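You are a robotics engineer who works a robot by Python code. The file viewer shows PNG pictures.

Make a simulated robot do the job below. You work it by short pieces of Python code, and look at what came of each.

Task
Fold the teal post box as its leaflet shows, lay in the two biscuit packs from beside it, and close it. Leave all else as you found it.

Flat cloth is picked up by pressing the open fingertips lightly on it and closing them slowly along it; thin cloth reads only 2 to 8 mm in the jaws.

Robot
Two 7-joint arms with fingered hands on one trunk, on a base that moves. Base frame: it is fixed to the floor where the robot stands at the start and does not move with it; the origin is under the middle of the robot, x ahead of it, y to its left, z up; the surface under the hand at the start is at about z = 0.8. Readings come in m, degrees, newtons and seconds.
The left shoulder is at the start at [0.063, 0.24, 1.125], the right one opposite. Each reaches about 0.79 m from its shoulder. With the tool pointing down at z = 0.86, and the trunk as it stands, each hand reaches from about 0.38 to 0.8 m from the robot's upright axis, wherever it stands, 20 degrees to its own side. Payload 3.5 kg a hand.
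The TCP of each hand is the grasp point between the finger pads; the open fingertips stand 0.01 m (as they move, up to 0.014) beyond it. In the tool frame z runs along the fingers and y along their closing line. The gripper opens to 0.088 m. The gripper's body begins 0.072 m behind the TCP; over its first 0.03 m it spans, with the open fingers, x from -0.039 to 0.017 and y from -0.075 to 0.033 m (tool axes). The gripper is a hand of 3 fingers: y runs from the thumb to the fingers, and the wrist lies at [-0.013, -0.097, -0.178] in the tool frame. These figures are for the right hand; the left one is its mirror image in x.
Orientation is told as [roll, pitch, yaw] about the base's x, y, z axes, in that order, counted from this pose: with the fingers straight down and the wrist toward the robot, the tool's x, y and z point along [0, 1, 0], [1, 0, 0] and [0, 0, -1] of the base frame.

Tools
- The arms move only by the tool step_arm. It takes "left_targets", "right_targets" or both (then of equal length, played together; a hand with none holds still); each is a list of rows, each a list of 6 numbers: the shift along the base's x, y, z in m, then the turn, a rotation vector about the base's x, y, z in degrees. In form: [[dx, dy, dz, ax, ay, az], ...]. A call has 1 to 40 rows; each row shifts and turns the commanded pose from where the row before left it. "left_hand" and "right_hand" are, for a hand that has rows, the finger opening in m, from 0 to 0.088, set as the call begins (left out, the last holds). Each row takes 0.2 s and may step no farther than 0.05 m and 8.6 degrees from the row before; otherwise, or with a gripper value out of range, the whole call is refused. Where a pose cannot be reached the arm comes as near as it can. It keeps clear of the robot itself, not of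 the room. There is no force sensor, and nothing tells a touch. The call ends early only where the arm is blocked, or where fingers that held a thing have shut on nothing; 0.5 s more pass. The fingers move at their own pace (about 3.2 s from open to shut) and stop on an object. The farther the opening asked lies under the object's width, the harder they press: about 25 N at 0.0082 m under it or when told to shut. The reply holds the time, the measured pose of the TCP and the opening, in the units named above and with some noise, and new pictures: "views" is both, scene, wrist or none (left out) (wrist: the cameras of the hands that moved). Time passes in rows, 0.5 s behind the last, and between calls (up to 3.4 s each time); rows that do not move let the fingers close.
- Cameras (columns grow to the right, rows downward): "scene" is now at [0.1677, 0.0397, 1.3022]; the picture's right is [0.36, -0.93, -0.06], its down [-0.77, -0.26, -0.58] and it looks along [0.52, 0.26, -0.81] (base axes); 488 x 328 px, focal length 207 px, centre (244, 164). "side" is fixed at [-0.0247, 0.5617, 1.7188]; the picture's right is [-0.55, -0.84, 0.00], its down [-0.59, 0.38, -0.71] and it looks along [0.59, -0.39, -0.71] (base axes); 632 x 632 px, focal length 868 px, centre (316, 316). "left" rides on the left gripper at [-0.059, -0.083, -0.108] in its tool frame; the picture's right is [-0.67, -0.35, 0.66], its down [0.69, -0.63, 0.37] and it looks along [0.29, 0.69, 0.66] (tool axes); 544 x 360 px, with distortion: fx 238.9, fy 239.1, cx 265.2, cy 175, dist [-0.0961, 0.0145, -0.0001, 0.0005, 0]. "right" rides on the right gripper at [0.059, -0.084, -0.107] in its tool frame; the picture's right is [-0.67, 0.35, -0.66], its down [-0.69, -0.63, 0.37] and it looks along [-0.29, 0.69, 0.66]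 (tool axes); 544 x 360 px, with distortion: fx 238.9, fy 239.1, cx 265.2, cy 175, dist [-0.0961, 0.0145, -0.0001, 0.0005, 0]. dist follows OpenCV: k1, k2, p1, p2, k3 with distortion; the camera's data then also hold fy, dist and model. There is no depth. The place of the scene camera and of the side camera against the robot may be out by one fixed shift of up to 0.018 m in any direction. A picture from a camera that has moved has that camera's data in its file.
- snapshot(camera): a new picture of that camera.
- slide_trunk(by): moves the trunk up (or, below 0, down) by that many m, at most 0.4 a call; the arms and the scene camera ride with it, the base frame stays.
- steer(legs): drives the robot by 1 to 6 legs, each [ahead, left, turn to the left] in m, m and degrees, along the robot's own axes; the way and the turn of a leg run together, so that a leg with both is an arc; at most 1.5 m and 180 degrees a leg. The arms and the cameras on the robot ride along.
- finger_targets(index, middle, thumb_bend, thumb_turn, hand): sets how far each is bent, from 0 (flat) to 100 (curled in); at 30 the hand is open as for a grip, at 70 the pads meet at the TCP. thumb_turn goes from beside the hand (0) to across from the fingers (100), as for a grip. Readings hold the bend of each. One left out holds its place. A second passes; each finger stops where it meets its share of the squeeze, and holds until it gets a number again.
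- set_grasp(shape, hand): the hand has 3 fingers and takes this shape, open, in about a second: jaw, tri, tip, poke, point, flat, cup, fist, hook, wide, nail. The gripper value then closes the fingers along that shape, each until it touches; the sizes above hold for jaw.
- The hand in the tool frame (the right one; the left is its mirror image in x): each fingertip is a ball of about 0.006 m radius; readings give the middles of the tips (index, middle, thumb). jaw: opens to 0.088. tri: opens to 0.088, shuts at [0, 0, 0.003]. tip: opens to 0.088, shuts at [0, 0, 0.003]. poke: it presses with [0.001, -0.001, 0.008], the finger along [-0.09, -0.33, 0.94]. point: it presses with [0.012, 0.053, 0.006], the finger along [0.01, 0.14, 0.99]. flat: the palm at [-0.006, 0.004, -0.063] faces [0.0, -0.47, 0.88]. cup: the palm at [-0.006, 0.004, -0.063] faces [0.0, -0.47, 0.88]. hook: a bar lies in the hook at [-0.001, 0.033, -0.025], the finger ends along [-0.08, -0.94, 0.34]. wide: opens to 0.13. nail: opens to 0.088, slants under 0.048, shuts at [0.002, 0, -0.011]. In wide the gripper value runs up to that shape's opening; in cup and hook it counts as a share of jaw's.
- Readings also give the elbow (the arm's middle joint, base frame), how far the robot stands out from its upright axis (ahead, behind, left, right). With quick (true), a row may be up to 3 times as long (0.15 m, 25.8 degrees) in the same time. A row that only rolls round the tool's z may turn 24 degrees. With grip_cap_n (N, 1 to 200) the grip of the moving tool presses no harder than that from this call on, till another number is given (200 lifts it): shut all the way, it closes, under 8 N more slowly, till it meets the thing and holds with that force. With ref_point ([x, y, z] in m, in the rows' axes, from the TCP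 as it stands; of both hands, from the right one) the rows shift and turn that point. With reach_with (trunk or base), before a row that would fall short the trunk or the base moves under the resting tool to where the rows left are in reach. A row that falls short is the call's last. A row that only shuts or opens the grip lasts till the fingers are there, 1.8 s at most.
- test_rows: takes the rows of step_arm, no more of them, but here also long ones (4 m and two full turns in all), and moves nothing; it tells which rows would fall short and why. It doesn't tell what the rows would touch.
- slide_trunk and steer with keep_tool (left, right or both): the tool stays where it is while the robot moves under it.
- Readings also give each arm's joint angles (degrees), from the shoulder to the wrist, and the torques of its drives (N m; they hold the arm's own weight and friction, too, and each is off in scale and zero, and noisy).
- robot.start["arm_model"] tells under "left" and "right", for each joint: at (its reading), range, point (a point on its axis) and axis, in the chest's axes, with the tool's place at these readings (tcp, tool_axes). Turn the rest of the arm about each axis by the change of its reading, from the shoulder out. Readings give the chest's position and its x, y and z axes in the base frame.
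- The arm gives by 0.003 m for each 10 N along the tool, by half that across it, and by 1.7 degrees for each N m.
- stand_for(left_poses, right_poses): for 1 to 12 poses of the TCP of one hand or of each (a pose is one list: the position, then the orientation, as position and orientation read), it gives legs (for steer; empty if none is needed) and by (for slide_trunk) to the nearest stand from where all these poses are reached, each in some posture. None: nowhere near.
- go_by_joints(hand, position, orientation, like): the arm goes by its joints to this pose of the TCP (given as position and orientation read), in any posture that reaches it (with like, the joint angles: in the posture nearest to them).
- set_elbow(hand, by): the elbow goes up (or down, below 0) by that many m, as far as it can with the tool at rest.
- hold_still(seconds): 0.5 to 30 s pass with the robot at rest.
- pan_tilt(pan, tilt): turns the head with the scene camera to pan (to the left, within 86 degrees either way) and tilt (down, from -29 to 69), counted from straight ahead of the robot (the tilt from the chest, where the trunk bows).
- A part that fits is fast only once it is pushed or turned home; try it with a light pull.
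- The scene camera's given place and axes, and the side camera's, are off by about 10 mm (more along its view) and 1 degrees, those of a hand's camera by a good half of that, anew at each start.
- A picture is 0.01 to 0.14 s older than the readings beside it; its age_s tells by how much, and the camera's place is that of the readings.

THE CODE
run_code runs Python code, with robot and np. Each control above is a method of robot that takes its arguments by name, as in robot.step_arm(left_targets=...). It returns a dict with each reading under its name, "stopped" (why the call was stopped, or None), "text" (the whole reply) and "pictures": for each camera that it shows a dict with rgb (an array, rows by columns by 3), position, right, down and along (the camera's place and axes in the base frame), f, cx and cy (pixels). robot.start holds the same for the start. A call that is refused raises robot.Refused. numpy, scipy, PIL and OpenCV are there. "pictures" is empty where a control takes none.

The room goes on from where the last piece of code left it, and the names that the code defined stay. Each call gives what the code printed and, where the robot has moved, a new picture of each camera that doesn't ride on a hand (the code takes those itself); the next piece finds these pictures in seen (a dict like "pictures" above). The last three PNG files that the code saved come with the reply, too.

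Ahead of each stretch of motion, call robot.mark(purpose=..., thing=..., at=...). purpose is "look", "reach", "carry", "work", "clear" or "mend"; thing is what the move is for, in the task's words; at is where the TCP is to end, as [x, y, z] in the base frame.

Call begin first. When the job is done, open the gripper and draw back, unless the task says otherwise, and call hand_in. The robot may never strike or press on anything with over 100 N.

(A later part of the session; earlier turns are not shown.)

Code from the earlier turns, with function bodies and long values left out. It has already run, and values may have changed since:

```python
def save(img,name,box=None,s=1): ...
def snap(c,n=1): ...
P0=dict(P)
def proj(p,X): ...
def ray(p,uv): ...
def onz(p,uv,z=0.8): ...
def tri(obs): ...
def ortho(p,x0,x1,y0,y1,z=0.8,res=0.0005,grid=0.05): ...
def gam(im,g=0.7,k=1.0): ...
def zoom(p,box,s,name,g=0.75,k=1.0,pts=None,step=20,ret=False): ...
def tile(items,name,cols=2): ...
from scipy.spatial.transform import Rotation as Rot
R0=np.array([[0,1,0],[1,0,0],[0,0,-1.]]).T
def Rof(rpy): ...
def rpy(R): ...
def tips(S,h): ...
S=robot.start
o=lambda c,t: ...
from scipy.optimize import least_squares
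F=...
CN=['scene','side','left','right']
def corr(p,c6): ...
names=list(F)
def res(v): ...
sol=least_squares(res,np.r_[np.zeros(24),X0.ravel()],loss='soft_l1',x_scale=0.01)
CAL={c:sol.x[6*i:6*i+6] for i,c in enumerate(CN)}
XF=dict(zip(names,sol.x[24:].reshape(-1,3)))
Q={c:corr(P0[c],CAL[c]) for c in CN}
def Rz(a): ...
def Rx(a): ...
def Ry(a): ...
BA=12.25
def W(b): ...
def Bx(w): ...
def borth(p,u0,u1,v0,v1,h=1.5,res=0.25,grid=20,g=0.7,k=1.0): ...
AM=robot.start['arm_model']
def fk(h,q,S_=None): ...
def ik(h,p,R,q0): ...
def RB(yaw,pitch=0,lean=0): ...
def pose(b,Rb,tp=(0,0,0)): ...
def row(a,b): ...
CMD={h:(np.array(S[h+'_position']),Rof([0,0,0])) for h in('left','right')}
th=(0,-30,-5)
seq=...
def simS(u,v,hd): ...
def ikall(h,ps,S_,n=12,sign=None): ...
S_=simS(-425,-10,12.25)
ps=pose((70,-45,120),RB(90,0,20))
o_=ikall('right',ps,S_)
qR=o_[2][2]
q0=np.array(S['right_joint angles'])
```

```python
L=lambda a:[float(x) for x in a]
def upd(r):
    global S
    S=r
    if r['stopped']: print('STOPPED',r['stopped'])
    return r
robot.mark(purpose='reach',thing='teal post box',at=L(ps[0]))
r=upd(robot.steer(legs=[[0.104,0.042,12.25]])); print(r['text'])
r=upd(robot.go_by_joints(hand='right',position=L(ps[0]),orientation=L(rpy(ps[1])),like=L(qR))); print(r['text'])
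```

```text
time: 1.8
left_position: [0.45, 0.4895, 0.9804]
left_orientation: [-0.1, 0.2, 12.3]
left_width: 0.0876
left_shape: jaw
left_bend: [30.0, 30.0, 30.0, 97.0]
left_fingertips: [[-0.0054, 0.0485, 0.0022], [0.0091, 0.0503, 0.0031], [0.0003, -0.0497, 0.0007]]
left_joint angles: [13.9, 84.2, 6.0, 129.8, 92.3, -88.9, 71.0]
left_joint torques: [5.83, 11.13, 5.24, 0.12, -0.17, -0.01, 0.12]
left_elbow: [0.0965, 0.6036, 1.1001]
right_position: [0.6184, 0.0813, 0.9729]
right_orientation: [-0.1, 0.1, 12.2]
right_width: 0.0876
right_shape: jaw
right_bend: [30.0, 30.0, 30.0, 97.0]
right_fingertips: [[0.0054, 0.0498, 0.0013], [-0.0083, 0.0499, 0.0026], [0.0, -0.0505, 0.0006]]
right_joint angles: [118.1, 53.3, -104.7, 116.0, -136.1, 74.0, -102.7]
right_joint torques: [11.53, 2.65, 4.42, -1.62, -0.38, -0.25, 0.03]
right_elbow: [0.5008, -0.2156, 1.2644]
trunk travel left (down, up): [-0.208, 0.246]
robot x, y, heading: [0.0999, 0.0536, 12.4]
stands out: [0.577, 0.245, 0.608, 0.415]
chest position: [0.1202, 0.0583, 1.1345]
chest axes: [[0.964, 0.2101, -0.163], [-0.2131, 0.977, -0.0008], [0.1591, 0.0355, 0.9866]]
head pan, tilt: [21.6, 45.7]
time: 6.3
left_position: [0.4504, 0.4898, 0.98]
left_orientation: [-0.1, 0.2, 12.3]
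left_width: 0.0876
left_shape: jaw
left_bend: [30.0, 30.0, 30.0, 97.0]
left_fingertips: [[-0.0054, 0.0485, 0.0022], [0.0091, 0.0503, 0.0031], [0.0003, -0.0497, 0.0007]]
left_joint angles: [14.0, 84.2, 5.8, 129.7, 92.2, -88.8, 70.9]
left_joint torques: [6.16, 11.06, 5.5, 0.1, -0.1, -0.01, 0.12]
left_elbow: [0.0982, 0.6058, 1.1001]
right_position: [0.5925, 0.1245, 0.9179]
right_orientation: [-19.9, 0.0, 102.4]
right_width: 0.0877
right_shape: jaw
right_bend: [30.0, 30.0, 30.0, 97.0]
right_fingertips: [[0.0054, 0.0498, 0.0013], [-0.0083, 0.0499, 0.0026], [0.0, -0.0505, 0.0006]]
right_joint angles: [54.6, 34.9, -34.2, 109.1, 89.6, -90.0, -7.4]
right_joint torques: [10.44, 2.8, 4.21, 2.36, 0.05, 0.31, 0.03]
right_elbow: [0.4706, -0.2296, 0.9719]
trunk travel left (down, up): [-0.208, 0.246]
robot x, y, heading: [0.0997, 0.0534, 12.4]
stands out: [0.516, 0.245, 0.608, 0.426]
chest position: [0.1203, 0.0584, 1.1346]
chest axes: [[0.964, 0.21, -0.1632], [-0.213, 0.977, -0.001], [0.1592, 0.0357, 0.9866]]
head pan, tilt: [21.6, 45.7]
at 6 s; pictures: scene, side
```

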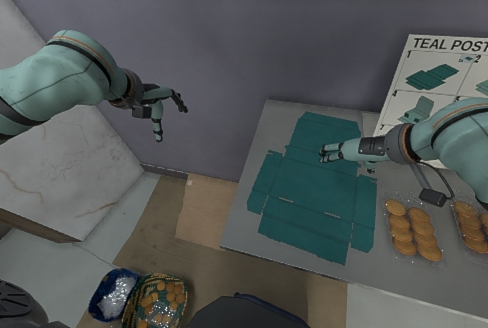

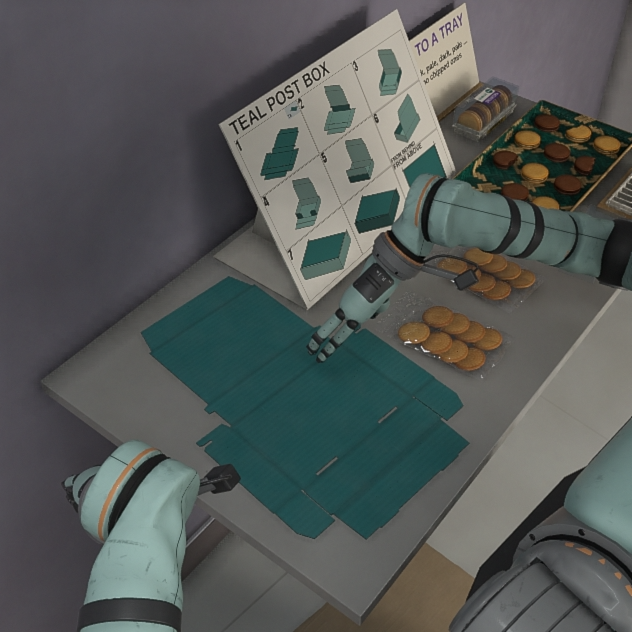

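```python
from scipy.spatial.transform import Slerp
def meas(h): return np.array(S[h+'_position']),Rof(S[h+'_orientation'])
CMD={'left':meas('left'),'right':ps}
def interp(a,b,t):
    r_=np.array(row(a,b)); return a[0]+t*r_[:3],Rot.from_rotvec(np.radians(t*r_[3:])).as_matrix()@a[1]
def plan(h,wps,v=0.03,w=7.,n=None,ease=True):
    pts=[CMD[h]]+list(wps)
    d=[max(np.linalg.norm(np.array(row(a,b))[:3])/v,np.linalg.norm(np.array(row(a,b))[3:])/w,1e-6) for a,b in zip(pts,pts[1:])]
    c=np.r_[0,np.cumsum(d)]
    if n is None: return int(np.ceil(c[-1]*(1.15 if ease else 1)+(0.5 if ease else 0)))
    wt=np.ones(n)
    if ease and n>=5: wt[0]=wt[-1]=0.4; wt[1]=wt[-2]=0.8
    out=[]
    for s in np.cumsum(wt)/wt.sum()*c[-1]:
        i=min(np.searchsorted(c,s,side='right')-1,len(d)-1); out.append(interp(pts[i],pts[i+1],(s-c[i])/d[i]))
    return out
def rep(hs=('left','right')):
    for h in hs:
        m=meas(h); e=np.array(row(CMD[h],m))
        print(h,'tcp',np.round(Bx(m[0]),1),'err',np.round(e[:3]@Rz(BA)*1000,1),np.round(e[3:]@Rz(BA),1),'w',S[h+'_width'],S[h+'_bend'],'\n   tips',np.round(Bx(tips(S,h)),1).tolist(),'\n   q',S[h+'_joint angles'],'tq',S[h+'_joint torques'])
LOG=[]
def go(left=None,right=None,lh=None,rh=None,v=0.03,w=7.,nmin=1,test=False,pad=0,ease=True,quiet=False,**kw):
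    T={h:x for h,x in(('left',left),('right',right)) if x is not None}
    T={h:(x if len(x) else [CMD[h]]) for h,x in T.items()}
    n=max([plan(h,x,v,w,ease=ease) for h,x in T.items()]+[nmin]); assert n+pad<=40,n
    a={};end={}
    for h,x in T.items():
        pp=[CMD[h]]+plan(h,x,v,w,n,ease); a[h+'_targets']=[L(row(p,q)) for p,q in zip(pp,pp[1:])]+[[0.]*6]*pad; end[h]=pp[-1]
    if test: print(n,robot.test_rows(**a)['text']); return
    if lh is not None: a['left_hand']=lh
    if rh is not None: a['right_hand']=rh
    r=upd(robot.step_arm(**a,**kw)); CMD.update(end); LOG.append((dict(CMD),{k:x for k,x in r.items() if k!='pictures'}))
    extra=[l for l in r['text'].split('\n') if not l.startswith(('left_','right_','time','trunk travel','robot x','stands','chest','head'))]
    if extra: print(extra)
    if not quiet: print('rows',n,'t',r['time']); rep(T)
    return r
def cam(c,n=3): return corr(snap(c,n),CAL[c])
lt=pose((168,125,45),RB(-90,20),th); rt=pose((75,-45,30),RB(90,0,22))
go([lt],[rt],test=True)
```

```text
16 every row is in reach
left fingertips at the last pose, as now bent (base frame): [[0.663, 0.235, 0.863], [0.677, 0.237, 0.863], [0.648, 0.327, 0.83]]
right fingertips at the last pose, as now bent (base frame): [[0.584, 0.172, 0.825], [0.596, 0.176, 0.829], [0.609, 0.077, 0.827]]
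at 6 s; pictures: scene, side
```

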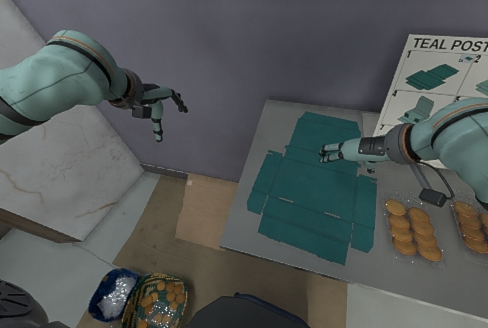

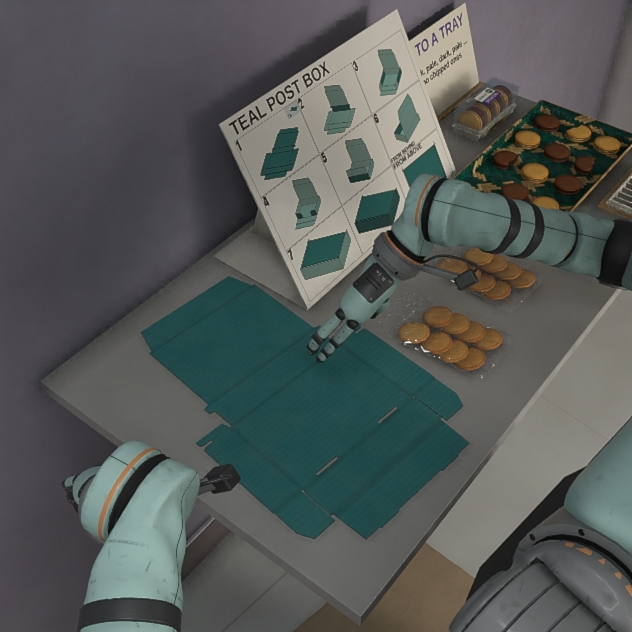

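```python
def mark(purpose,thing,p): robot.mark(purpose=purpose,thing=thing,at=L(p[0]))
mark('reach','teal post box, back wall',lt)
r=upd(robot.set_grasp(shape='nail',hand='left')); print(r['left_fingertips'],r['left_bend'])
r=go([lt],[rt],lh=0.044); print(r['left_fingertips'])
def look(n=3):
    global Q
    Q={c:cam(c,n) for c in CN}; return Q
look(); Q1=dict(Q); S1=S
zoom(Q['left'],(0,0,544,360),2.5,'a.png',pts=proj(Q['left'],np.r_[tips(S,'left'),np.array(list(XF.values()))]))
zoom(Q['right'],(0,0,544,360),2.5,'b.png',pts=proj(Q['right'],np.r_[tips(S,'right'),np.array(list(XF.values()))]))
zoom(Q['scene'],(200,90,420,280),6,'c.png',pts=proj(Q['scene'],np.r_[tips(S,'left'),tips(S,'right'),np.array(list(XF.values()))]))
```

```text
[[-0.0002, 0.0497, 0.0017], [0.0081, -0.0033, -0.0363], [0.0003, -0.0497, 0.0007]] [31.0, 90.0, 30.0, 97.0]
["left joints allow a turn about the tool's z of: [20.0, -200.0]", "right joints allow a turn about the tool's z of: [90.0, -240.0]"]
rows 16 t 11.5
left tcp [166.3  96.6  50.4] err [-1.7  1.5 -0.2] [-0.2 -0.3 -0. ] w 0.0439 [57.0, 93.0, 38.0, 100.0] 
   tips [[166.4, 73.7, 69.0], [174.5, 113.2, 86.3], [165.7, 126.6, 51.9]] 
   q [58.6, 27.1, -20.8, 54.2, 123.1, -95.8, -47.9] tq [14.06, 6.13, 3.12, 2.88, 0.52, 0.11, 0.14]
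right tcp [ 74.2 -46.7  30.9] err [-0.8 -1.7  0.9] [0.1 0.4 0.2] w 0.0877 [30.0, 30.0, 30.0, 97.0] 
   tips [[69.6, 3.1, 27.8], [82.8, 3.2, 31.6], [74.6, -97.2, 30.3]] 
   q [44.1, 30.2, -35.8, 103.6, 77.0, -79.9, -21.0] tq [10.13, 2.42, 4.29, 3.37, 0.06, 0.26, 0.05]
[[0.0002, 0.0279, -0.0095], [0.0083, -0.0031, -0.0394], [-0.0007, -0.0276, -0.0118]]
at 11 s; pictures: scene, side, a.png, b.png, c.png
```

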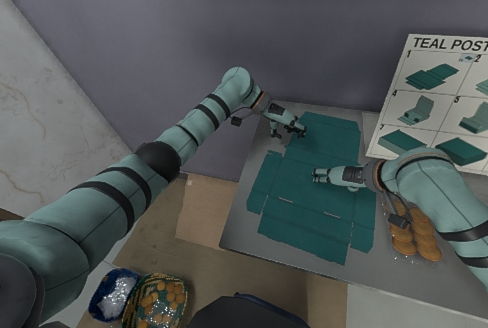

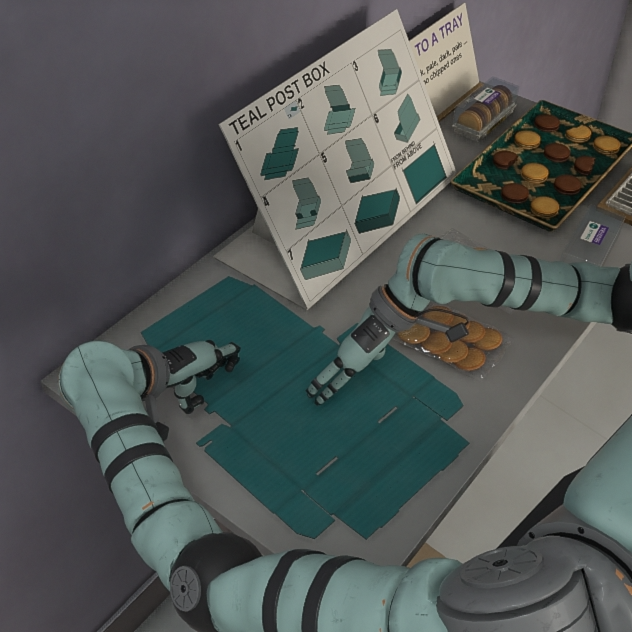

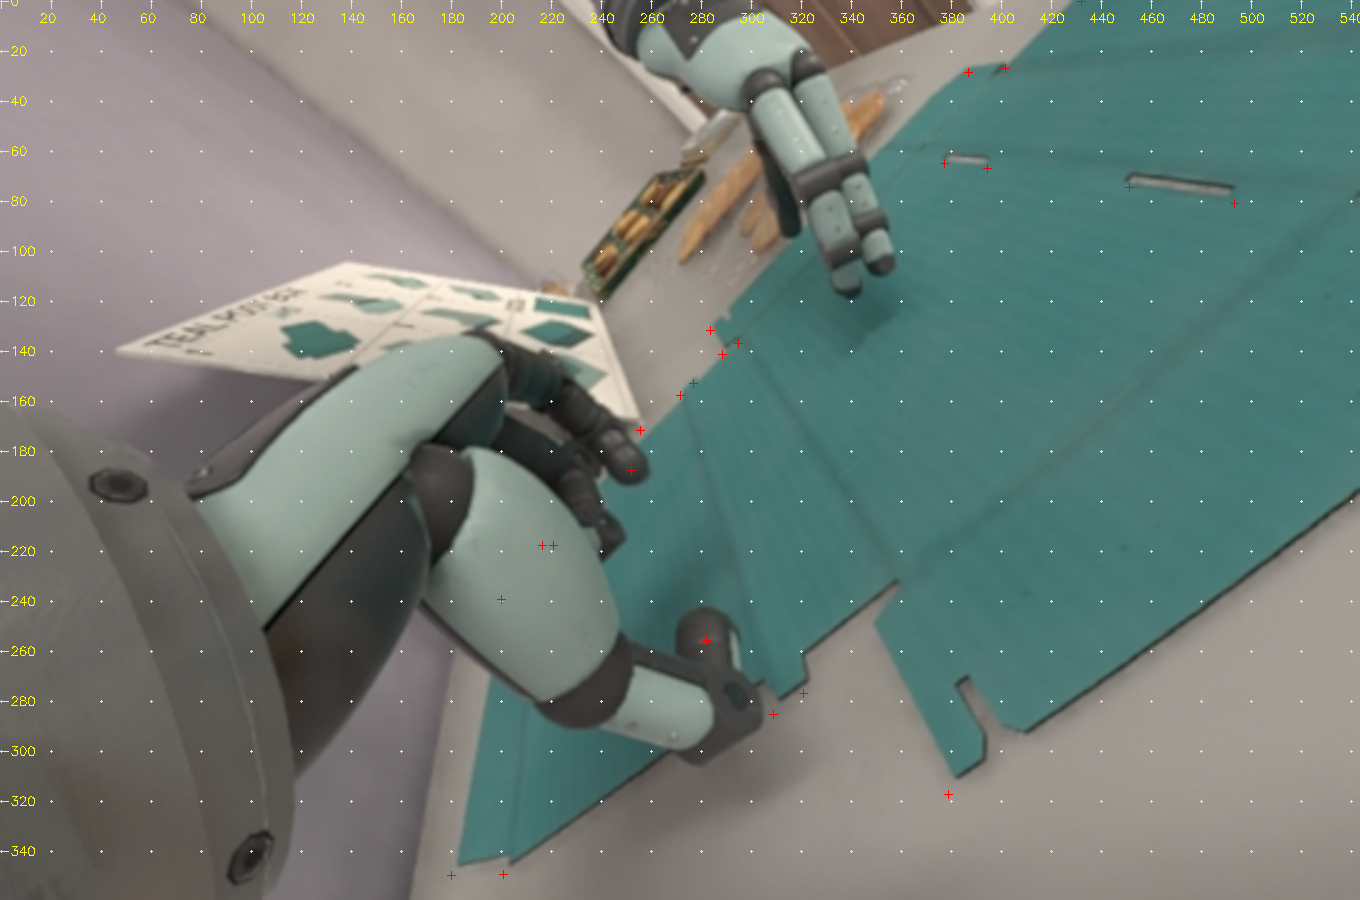

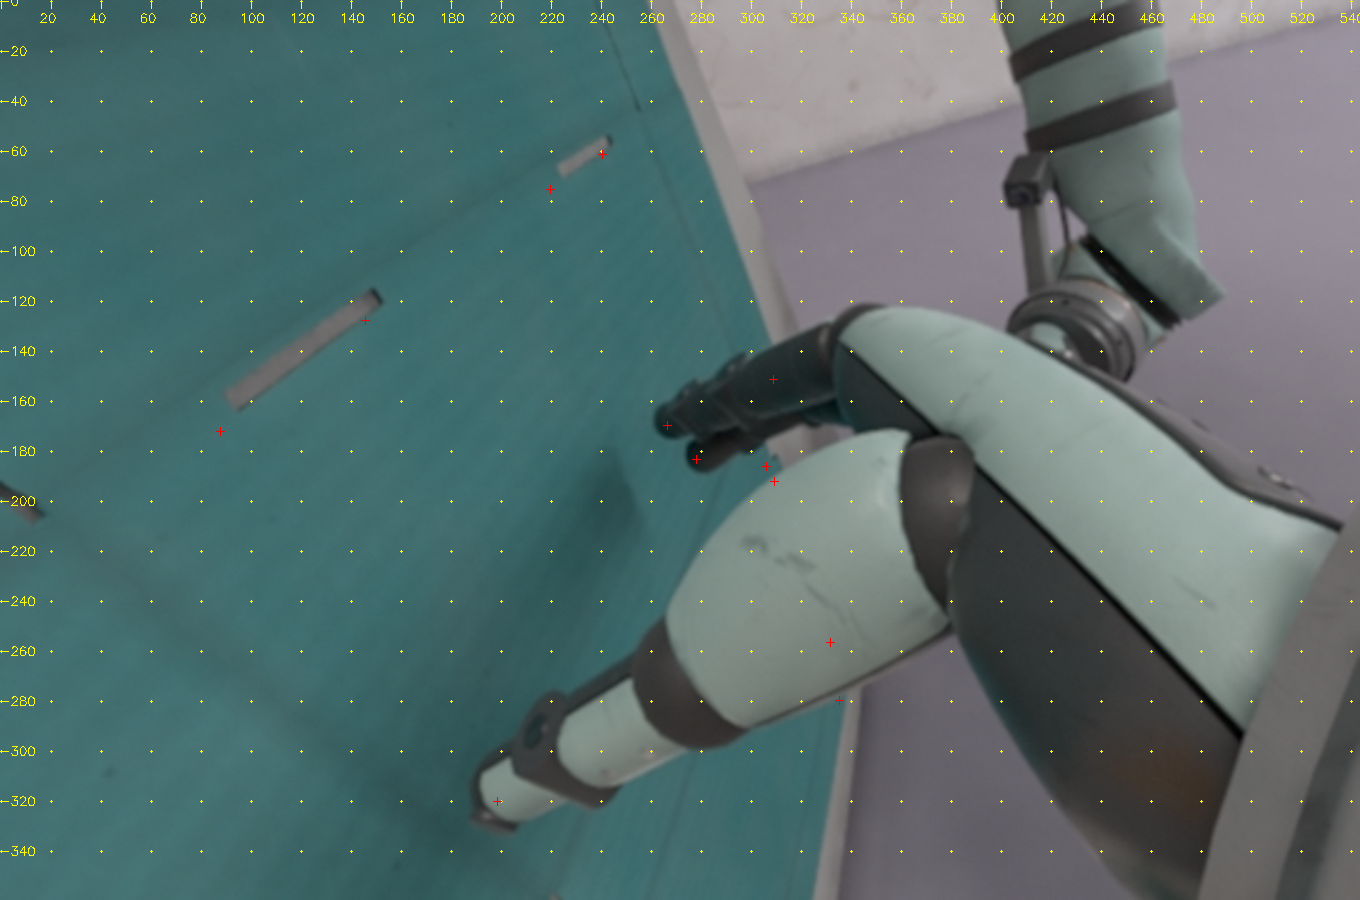

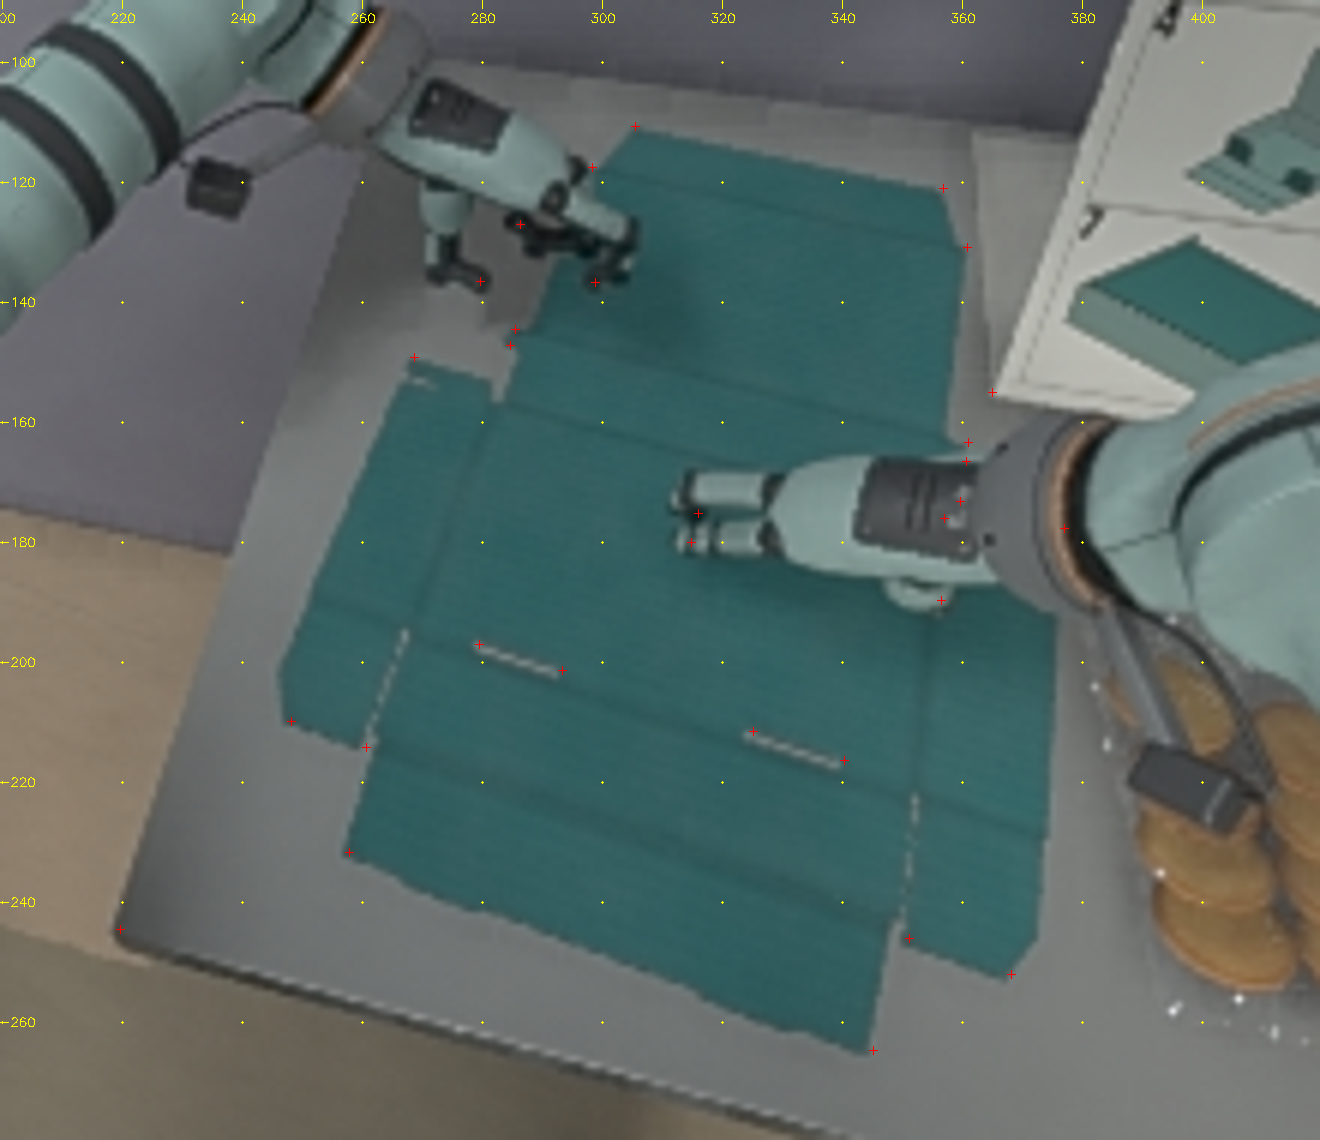

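```python
for c in('left','right'):
    for i in range(3):
        p=snap(c); m=meas(c); print(c,(p['position']-m[0])@m[1],p['along']@m[1],p['right']@m[1])
    m=(np.array(robot.start[c+'_position']),Rof(robot.start[c+'_orientation'])); p=P0[c]; print(' start',(p['position']-m[0])@m[1],p['along']@m[1],p['right']@m[1])
P1={c:snap(c,8) for c in CN}; Q={c:corr(P1[c],CAL[c]) for c in CN}
tl=tips(S,'left')
o=lambda c,t,g=0.5:dict(pts=proj(Q[c],t),step=10,g=g)
tile([(Q['left'],(245,230,325,310),9,o('left',tl)),(Q['scene'],(262,108,312,153),14,o('scene',tl)),(Q['side'],(165,372,215,422),14,o('side',tl)),(Q['side'],(195,332,245,382),14,o('side',tl))],'a.png')
zoom(Q['left'],(290,200,450,330),8,'b.png',step=10)
```

```text
left [-0.0575 -0.0831 -0.1072] [0.2827 0.6948 0.6613] [-0.6725 -0.348   0.6532]
left [-0.0575 -0.0831 -0.1072] [0.2827 0.6948 0.6613] [-0.6725 -0.348   0.6532]
left [-0.0575 -0.0831 -0.1072] [0.2827 0.6948 0.6613] [-0.6725 -0.348   0.6532]
 start [-0.0582 -0.0837 -0.107 ] [0.2842 0.6954 0.66  ] [-0.6679 -0.3502  0.6567]
right [ 0.0596 -0.0837 -0.107 ] [-0.284   0.6969  0.6585] [-0.6696  0.3474 -0.6565]
right [ 0.0596 -0.0837 -0.107 ] [-0.284   0.6969  0.6585] [-0.6696  0.3474 -0.6565]
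right [ 0.0596 -0.0837 -0.107 ] [-0.284   0.6969  0.6585] [-0.6696  0.3474 -0.6565]
 start [ 0.0601 -0.0853 -0.1063] [-0.2864  0.6943  0.6602] [-0.669   0.3483 -0.6566]
at 11 s; pictures: a.png, b.png
```

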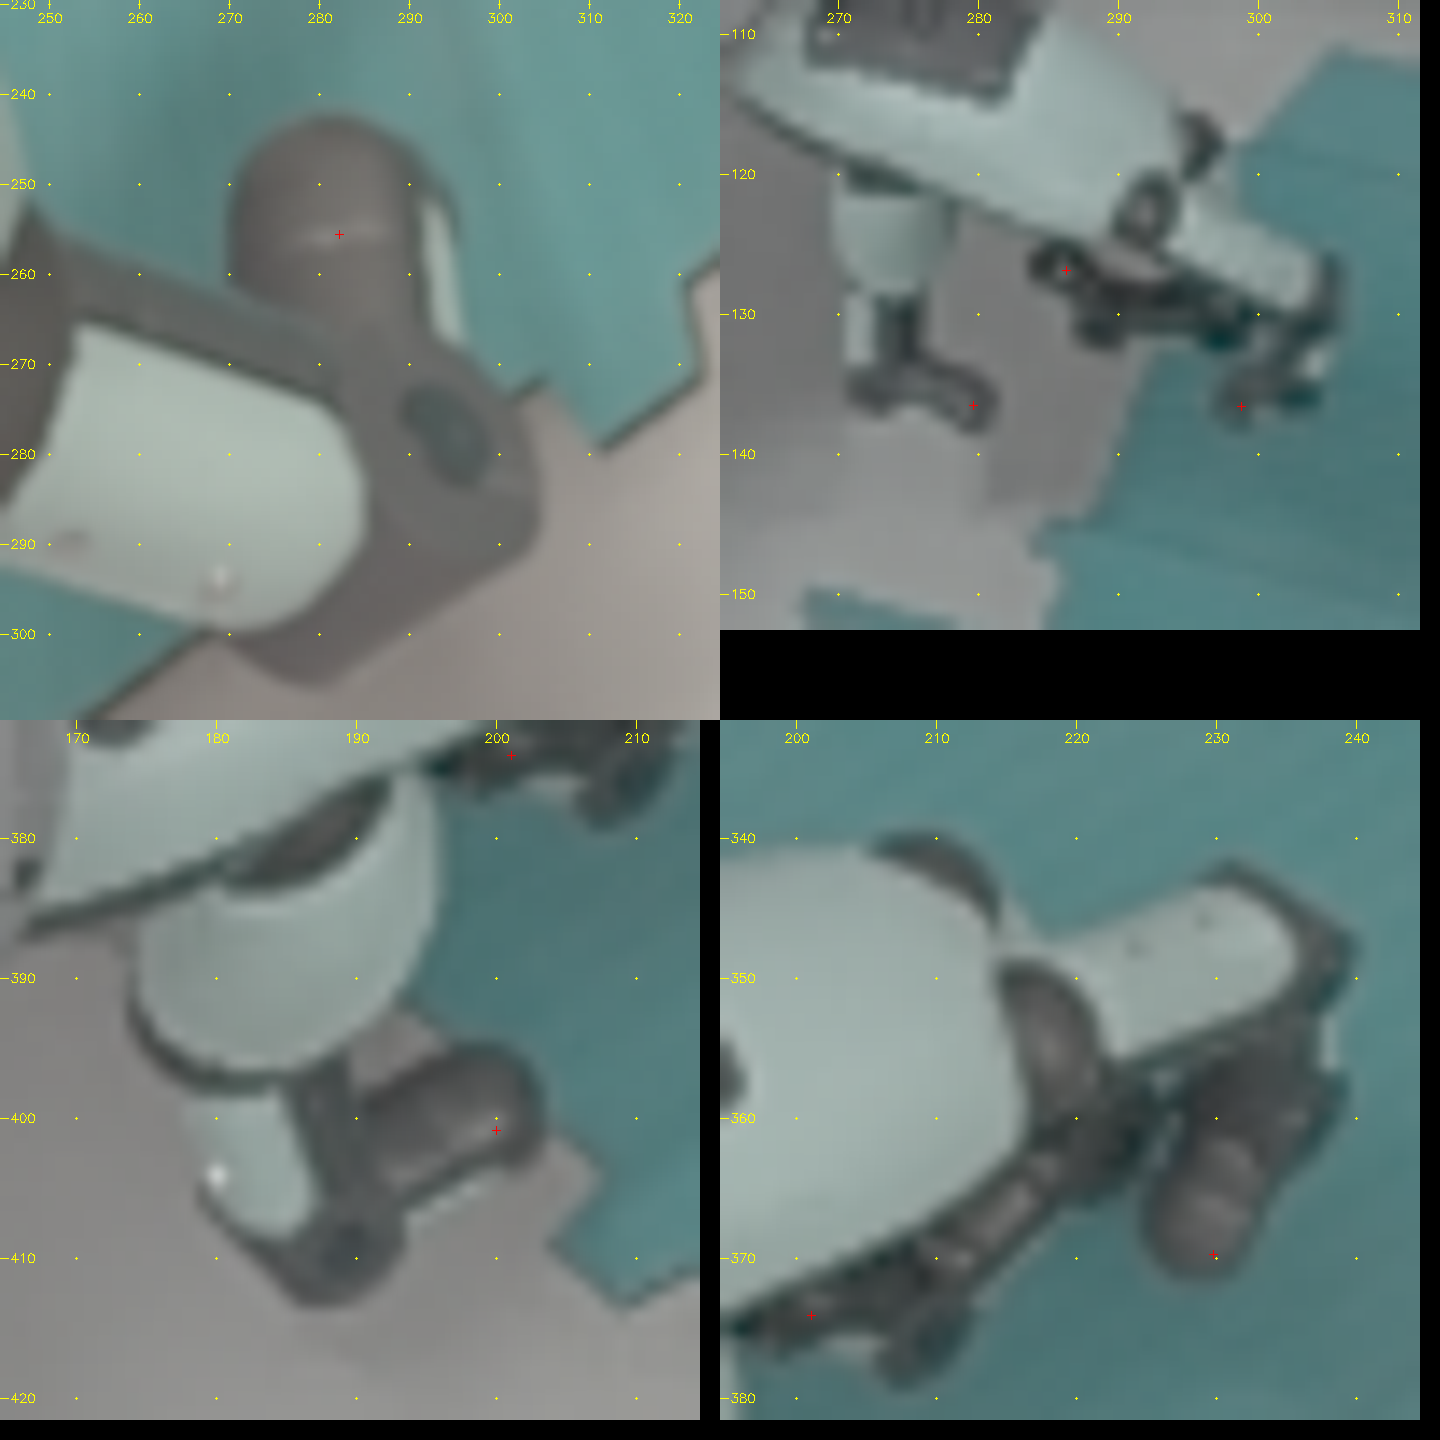

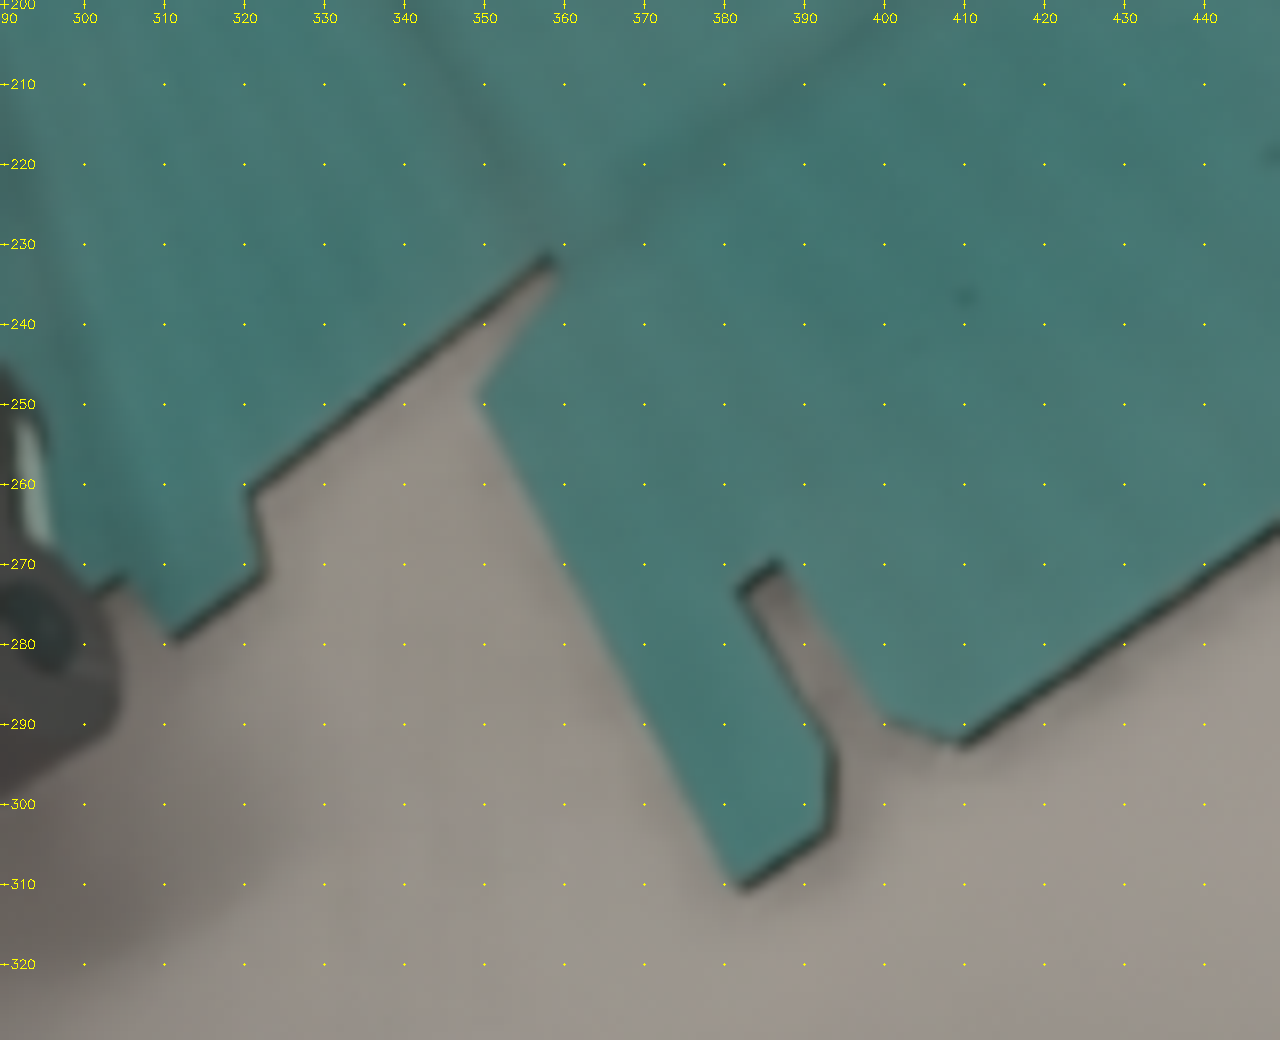

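```python
def camR(p):
    B=np.stack([p['right'],p['down'],p['along']],1); U,_,Vt=np.linalg.svd(B); return U@Vt
MOUNTS={'left':[],'right':[]}
def addmount(c,p,S_):
    m=(np.array(S_[c+'_position']),Rof(S_[c+'_orientation'])); MOUNTS[c].append(((p['position']-m[0])@m[1],m[1].T@camR(p)))
for c in MOUNTS: addmount(c,P0[c],robot.start); addmount(c,P1[c],S1)
def toolfrom(c,p):
    t=np.mean([m[0] for m in MOUNTS[c]]+[{'left':[-0.059,-0.083,-0.108],'right':[0.059,-0.084,-0.107]}[c]]*3,0); Rm=Rot.from_matrix([m[1] for m in MOUNTS[c]]).mean().as_matrix()
    R=camR(p)@Rm.T; return p['position']-R@t,R
def tipsx(c,p,S_):
    m=toolfrom(c,p); return m[0]+np.array(S_[c+'_fingertips'])@m[1].T
tl0,tr0=tipsx('left',P0['left'],robot.start),tipsx('right',P0['right'],robot.start)
tl1,tr1=tipsx('left',P1['left'],S1),tipsx('right',P1['right'],S1)
K=[('left',P0['left'],tl0[0],(258,170),1.),('left',P0['left'],tl0[1],(247,182),1.),
('right',P0['right'],tr0[0],(268,167.5),1.),('right',P0['right'],tr0[1],(281,181.5),1.),('right',P0['right'],tr0[2],(201,317),2),
('side',P0['side'],tr0[0],(489,258.5),.8),('side',P0['side'],tr0[1],(497.5,255.3),.8),('side',P0['side'],tr0[2],(546,302.5),1.2),('side',P0['side'],tl0[1],(218,448),1),
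('scene',P0['scene'],tl0[0],(186,109.8),.6),('scene',P0['scene'],tl0[1],(181.3,109),.6),('scene',P0['scene'],tl0[2],(160,138),1),('scene',P0['scene'],tr0[2],(381.5,168),1),
('left',P1['left'],tl1[2],(281.3,253.5),.8),('left',P1['left'],tl1[0],(251.5,185.5),1),('side',P1['side'],tl1[2],(198.8,399),.5),('side',P1['side'],tl1[0],(228.8,367.5),.5),
('scene',P1['scene'],tl1[2],(279.3,136.4),.4),('scene',P1['scene'],tl1[0],(298.7,136),.4),('left',P1['left'],tr1[0],(352,103.5),1.5),('left',P1['left'],tr1[1],(338.5,112),1.5)]
OB=[(n,c,P0[c],uv) for n in F for c,uv in F[n].items()]
for c,dd in {'left':{'lugLf':(311,279),'lugLn':(322.5,270.8),'hookLt':(382,310),'flapL':(182.5,345.3),'lidL':(204,345),'slotLl':(492.5,75.5),'slotLr':(450.5,70),'slotRl':(394.5,63.3),'slotRr':(378,61.8),'leaf':(255.7,168)},
 'right':{'slotRr':(92,160),'slotRl':(150.5,117.5),'slotLr':(223,68.5),'slotLl':(243.5,55)},
 'scene':{'innL':(257,231.5),'innR':(344.3,265.2),'earRo':(367.7,252.8),'flapL':(305.5,110.8),'flapR':(356.6,121.7),'leaf':(365,155.3),'tabFL':(218.6,244.8),'slotLl':(278.5,197.4),'slotRr':(339.8,217.1)}}.items():
    OB+=[(n,c,P1[c],uv) for n,uv in dd.items()]
def res(v):
    C={c:v[6*i:6*i+6] for i,c in enumerate(CN)}; X=dict(zip(names,v[24:].reshape(-1,3))); r=[]; cc={}
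    def cq(c,p):
        if id(p) not in cc: cc[id(p)]=corr(p,C[c])
        return cc[id(p)]
    for n,c,p,uv in OB: r+=list((proj(cq(c,p),X[n])-uv)/0.5)
    for c,p,x,uv,s in K: r+=list((proj(cq(c,p),x)-uv)/s)
    for c in CN:
        s=(0.015,0.017) if c in('scene','side') else (0.007,0.01)
        r+=list(C[c][:3]/s[0])+list(C[c][3:]/s[1])
    zs=np.array([X[n][2] for n in names[:-2]]); r+=list((zs-zs.mean())/0.0004)
    return np.array(r)
sol=least_squares(res,sol.x,loss='soft_l1',x_scale=0.01)
CAL={c:sol.x[6*i:6*i+6] for i,c in enumerate(CN)}
for c in CN: print(c,CAL[c][:3],np.degrees(CAL[c][3:]))
XF=dict(zip(names,sol.x[24:].reshape(-1,3)))
for n in names: print(n,np.round(Bx(XF[n]),1))
print(np.round(sol.fun[2*(len(OB)-23):2*len(OB)+2*len(K)],1))
Q={c:corr(P1[c],CAL[c]) for c in CN}
X,e=tri([(Q['left'],(294.5,277.5)),(Q['side'],(189.3,409.5))]); m=toolfrom('left',P1['left'])
print('IP',Bx(X),e,(X-m[0])@m[1],'tip',Bx(tl1[2]))
```

```text
scene [-0.0064 -0.0093  0.0134] [ 0.0723 -0.5263 -0.5382]
side [-0.0024 -0.0116 -0.0005] [-1.237  -0.3434 -0.3765]
left [-0.0037 -0.0036 -0.0099] [-0.3518 -0.2434 -0.5351]
right [ 0.009  -0.001   0.0116] [ 0.3129 -0.1093  0.3861]
flapR [355.2 -81.6   3.7]
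flapL [354.8  87.    3.7]
lidR [313.4 -97.3   3.7]
lidL [312.7 102.8   3.6]
lugRf [ 181.5 -107.6    3.7]
lugRn [ 170.3 -107.6    3.6]
lugLf [181.3 111.6   3.7]
lugLn [170.5 111.7   3.6]
hookRt [ 146.2 -150.5    3.7]
hookRb [ 146.2 -106.9    3.7]
hookLt [146.1 154.6   3.7]
baseRR [ 134.6 -100.9    3.7]
slotRr [  2.2 -74.6   3.6]
slotRl [  1.8 -38.5   3.9]
slotLr [ 1.5 40.5  3.8]
slotLl [ 1.3 77.2  3.9]
earRi [ -59.9 -105.2    3.7]
earRo [ -59.9 -140.2    3.8]
earLi [-60.4 107.5   3.7]
earLo [-60.4 142.1   3.6]
innR [-103.8  -97.5    3.7]
innL [-104.3   99.4    3.8]
leaf [ 216.3 -116.1    4.6]
tabFL [-164.   172.4    4.2]
[ 0.  -0.1  0.2 -0.5 -0.3 -0.2 -0.1  0.  -0.6 -0.2  0.6 -0.1  1.2  0.1  0.6  0.1 -0.5  0.1  1.8  0.3 -0.1 -0.2 -0.4  0.3  0.2  0.5 -0.   1.1  0.2  1.1  0.2
  0.1 -0.2 -0.5 -0.4 -0.1  0.1 -1.2 -0.  -0.5  0.1 -0.1  0.9 -0.4  0.1 -0.8  0.8  0.5 -0.  -0.3  1.4 -0.5 -0.1 -0.8  0.4 -1.   0.3  0.6 -0.4  0.7  0.1  0.7
 -1.2 -0.5 -0.   0.7  0.2 -0.3 -0.3 -0.1 -0.5  0.8 -0.6  0.5  0.2  2.3 -0.5 -0.1 -0.8  0.8  2.2 -0.8  1.4  0.4 -0.4 -1.  -0.  -1.5]
IP [160.9924 145.9593  52.0012] [array([-0.3,  0.1]), array([0.1, 0.1])] [-0.0062 -0.0457 -0.0191] tip [166.5039 126.4638  51.3771]
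at 11 s; pictures: none, as the robot has not moved
```

```python
BO=W((-3.3,1.3,2.0)); BA=12.47
def exact(h):
    p=snap(h); return toolfrom(h,p)
def sync(*hs):
    for h in hs: CMD[h]=exact(h)
def rep(hs=('left','right')):
    for h in hs:
        p=snap(h); addmount(h,p,S); m=toolfrom(h,p); e=np.array(row(CMD[h],m))
        print(h,'tcp',np.round(Bx(m[0]),1),'err',np.round(e[:3]@Rz(BA)*1000,1),np.round(e[3:]@Rz(BA),1),'w',S[h+'_width'],S[h+'_bend'],'\n   tips',np.round(Bx(tipsx(h,p,S)),1).tolist(),'in tool',np.round(np.array(S[h+'_fingertips'])*1000,1).tolist(),'\n   q',S[h+'_joint angles'],'tq',S[h+'_joint torques'])
sync('left','right')
thL=(-0.7,-27.6,-11.8); ixR=(5.4,49.8,1.3)
lt=pose((222,113,10),RB(-90,8),thL); rt=pose((75,5,10),RB(90,1.4,22),ixR)
mark('reach','teal post box, back wall',lt)
r=go([lt],[rt],v=0.012,w=4)
```

```text
['left hand out of reach, approached as far as the arm can: row 6 (row 6: the arm is stretched; short by 0.004 m and 0.0 degrees)', "left joints allow a turn about the tool's z of: [0.0, 0.0]", "right joints allow a turn about the tool's z of: [80.0, -280.0]"]
rows 8 t 13.2
left tcp [210.6  85.2  12.7] err [-12.1   1.2  10.5] [-2.7  0.1 -0.1] w 0.0439 [57.0, 93.0, 38.0, 100.0] 
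   tips [[210.8, 59.6, 27.2], [219.0, 95.6, 50.8], [210.0, 114.6, 19.2]] in tool [[0.2, 27.9, -9.5], [8.3, -3.1, -39.4], [-0.7, -27.6, -11.8]] 
   q [78.5, 15.6, -19.5, 10.6, 112.1, -93.9, -68.0] tq [15.74, 5.6, 0.58, 2.82, 0.43, 0.01, 0.09]
right tcp [ 79.9 -44.   13.9] err [-0.   0.8  1.8] [-0.4 -0.3 -0.6] w 0.0877 [30.0, 30.0, 30.0, 97.0] 
   tips [[75.5, 5.9, 11.5], [88.7, 5.9, 15.5], [80.1, -94.5, 12.6]] in tool [[5.4, 49.8, 1.3], [-8.3, 49.9, 2.6], [0.0, -50.5, 0.6]] 
   q [42.6, 29.1, -35.9, 101.9, 75.0, -76.9, -24.2] tq [10.48, 2.57, 4.03, 3.54, 0.06, 0.27, 0.08]
at 13 s; pictures: scene, side
```

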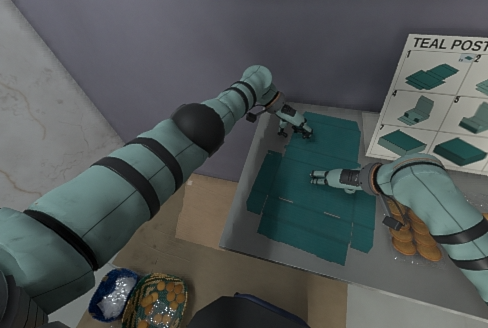

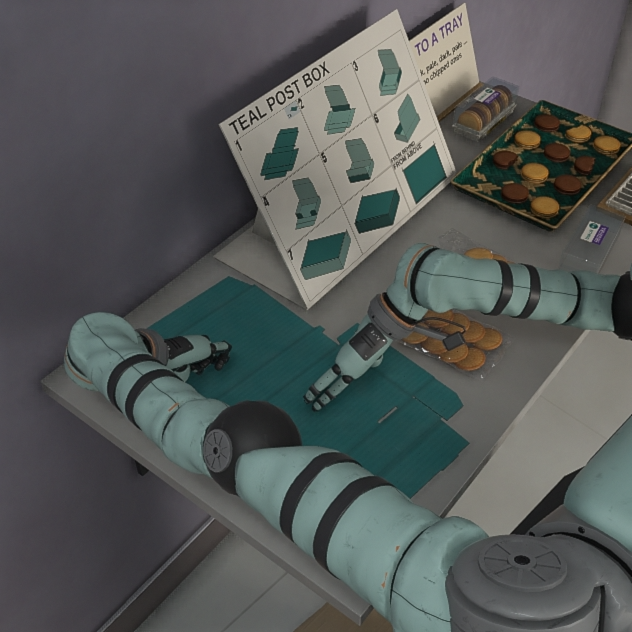

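```python
_go=go
def go(left=None,right=None,force=False,**kw):
    T={h:(x if len(x) else [CMD[h]]) for h,x in(('left',left),('right',right)) if x is not None}
    v,w,ease=kw.get('v',0.03),kw.get('w',7.),kw.get('ease',True)
    n=max([plan(h,x,v,w,ease=ease) for h,x in T.items()]+[kw.get('nmin',1)]); a={}
    for h,x in T.items():
        pp=[CMD[h]]+plan(h,x,v,w,n,ease); a[h+'_targets']=[L(row(p,q)) for p,q in zip(pp,pp[1:])]
    t=robot.test_rows(**a)['text']
    if not t.startswith('every row') and not force and not kw.get('test'): raise RuntimeError(t)
    return _go(left,right,**kw)
sync('left','right')
lt=pose((200,113,10),RB(-82,8),thL); rt=pose((75.5,5.9,7.5),RB(90,1.4,22),ixR)
mark('reach','teal post box, back wall',lt)
r=go([lt],[rt],v=0.008,w=3)
```

```text
["left joints allow a turn about the tool's z of: [10.0, -170.0]", "right joints allow a turn about the tool's z of: [80.0, -280.0]"]
rows 4 t 15.0
left tcp [203.3  84.7   3.8] err [-1.4  0.3  1.7] [ 0.1 -0.1  0.1] w 0.0439 [57.0, 93.0, 38.0, 100.0] 
   tips [[207.2, 58.6, 17.1], [210.3, 94.3, 42.4], [198.5, 113.3, 11.7]] in tool [[0.2, 27.9, -9.5], [8.3, -3.1, -39.4], [-0.7, -27.6, -11.8]] 
   q [64.6, 22.6, -27.7, 42.8, 108.5, -84.5, -47.8] tq [15.23, 4.65, 2.78, 2.43, 0.49, 0.06, 0.09]
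right tcp [ 80.9 -43.3  11.3] err [0.5 0.7 1.7] [ 0.1 -0.   0.4] w 0.0881 [30.0, 30.0, 30.0, 97.0] 
   tips [[75.7, 6.5, 9.2], [88.8, 6.7, 13.2], [82.0, -94.4, 9.6]] in tool [[5.4, 49.8, 1.3], [-8.3, 49.9, 2.6], [-0.1, -51.2, 0.5]] 
   q [42.6, 28.9, -35.9, 100.6, 76.1, -76.0, -26.5] tq [10.46, 1.86, 3.31, 3.09, 0.18, 0.36, 0.05]
at 15 s; pictures: scene, side
```

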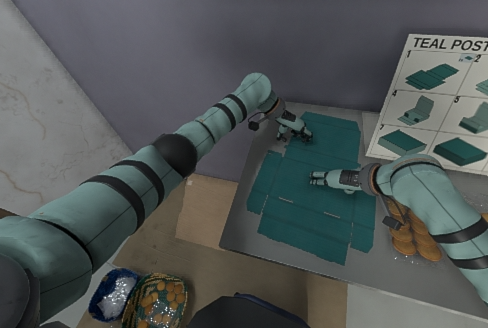

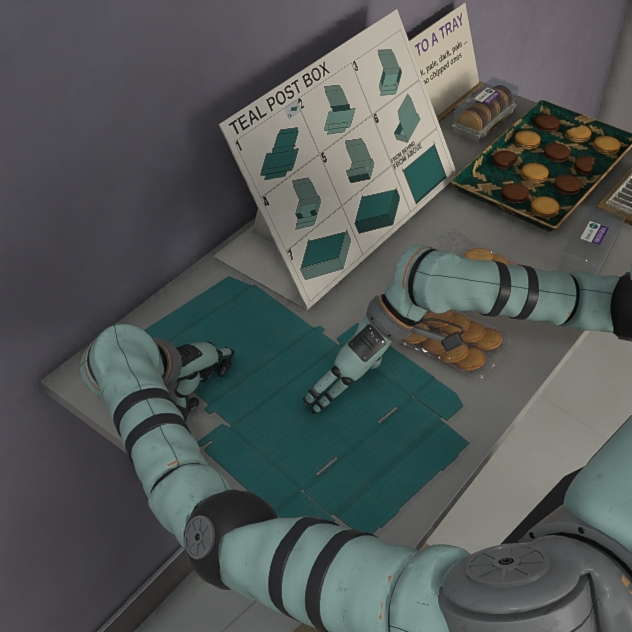

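```python
lt=pose((200,113,6),RB(-82,8),thL); rt=pose((75.5,5.9,4.5),RB(90,0.3,22),ixR)
r=go([lt],[rt],v=0.003,w=3)
look(); zoom(Q['left'],(180,140,400,340),6,'a.png',step=10,g=0.6)
```

```text
["left joints allow a turn about the tool's z of: [10.0, -170.0]", "right joints allow a turn about the tool's z of: [80.0, -270.0]"]
rows 3 t 16.0
left tcp [204.1  84.   -1.5] err [-0.7 -0.4  0.4] [ 0.1 -0.1  0.1] w 0.044 [57.0, 93.0, 38.0, 100.0] 
   tips [[208.0, 58.0, 11.8], [211.0, 93.6, 37.1], [199.2, 112.6, 6.4]] in tool [[0.2, 27.9, -9.5], [8.3, -3.1, -39.4], [-0.7, -27.6, -11.8]] 
   q [64.6, 22.3, -27.6, 41.9, 108.4, -84.2, -48.7] tq [14.75, 4.73, 2.68, 2.36, 0.32, -0.03, 0.07]
right tcp [ 81.4 -44.2   9.5] err [ 1.3 -0.3  2. ] [ 0.3 -0.2  0.2] w 0.0881 [30.0, 30.0, 30.0, 97.0] 
   tips [[77.1, 5.0, 5.5], [89.8, 5.8, 10.7], [82.0, -95.4, 8.6]] in tool [[5.4, 49.2, 2.6], [-8.3, 49.9, 2.6], [-0.1, -51.2, 0.5]] 
   q [42.7, 28.8, -36.4, 100.9, 74.9, -76.5, -25.3] tq [8.75, 2.16, 3.52, 2.81, 0.11, 0.07, 0.01]
at 16 s; pictures: scene, side, a.png
```

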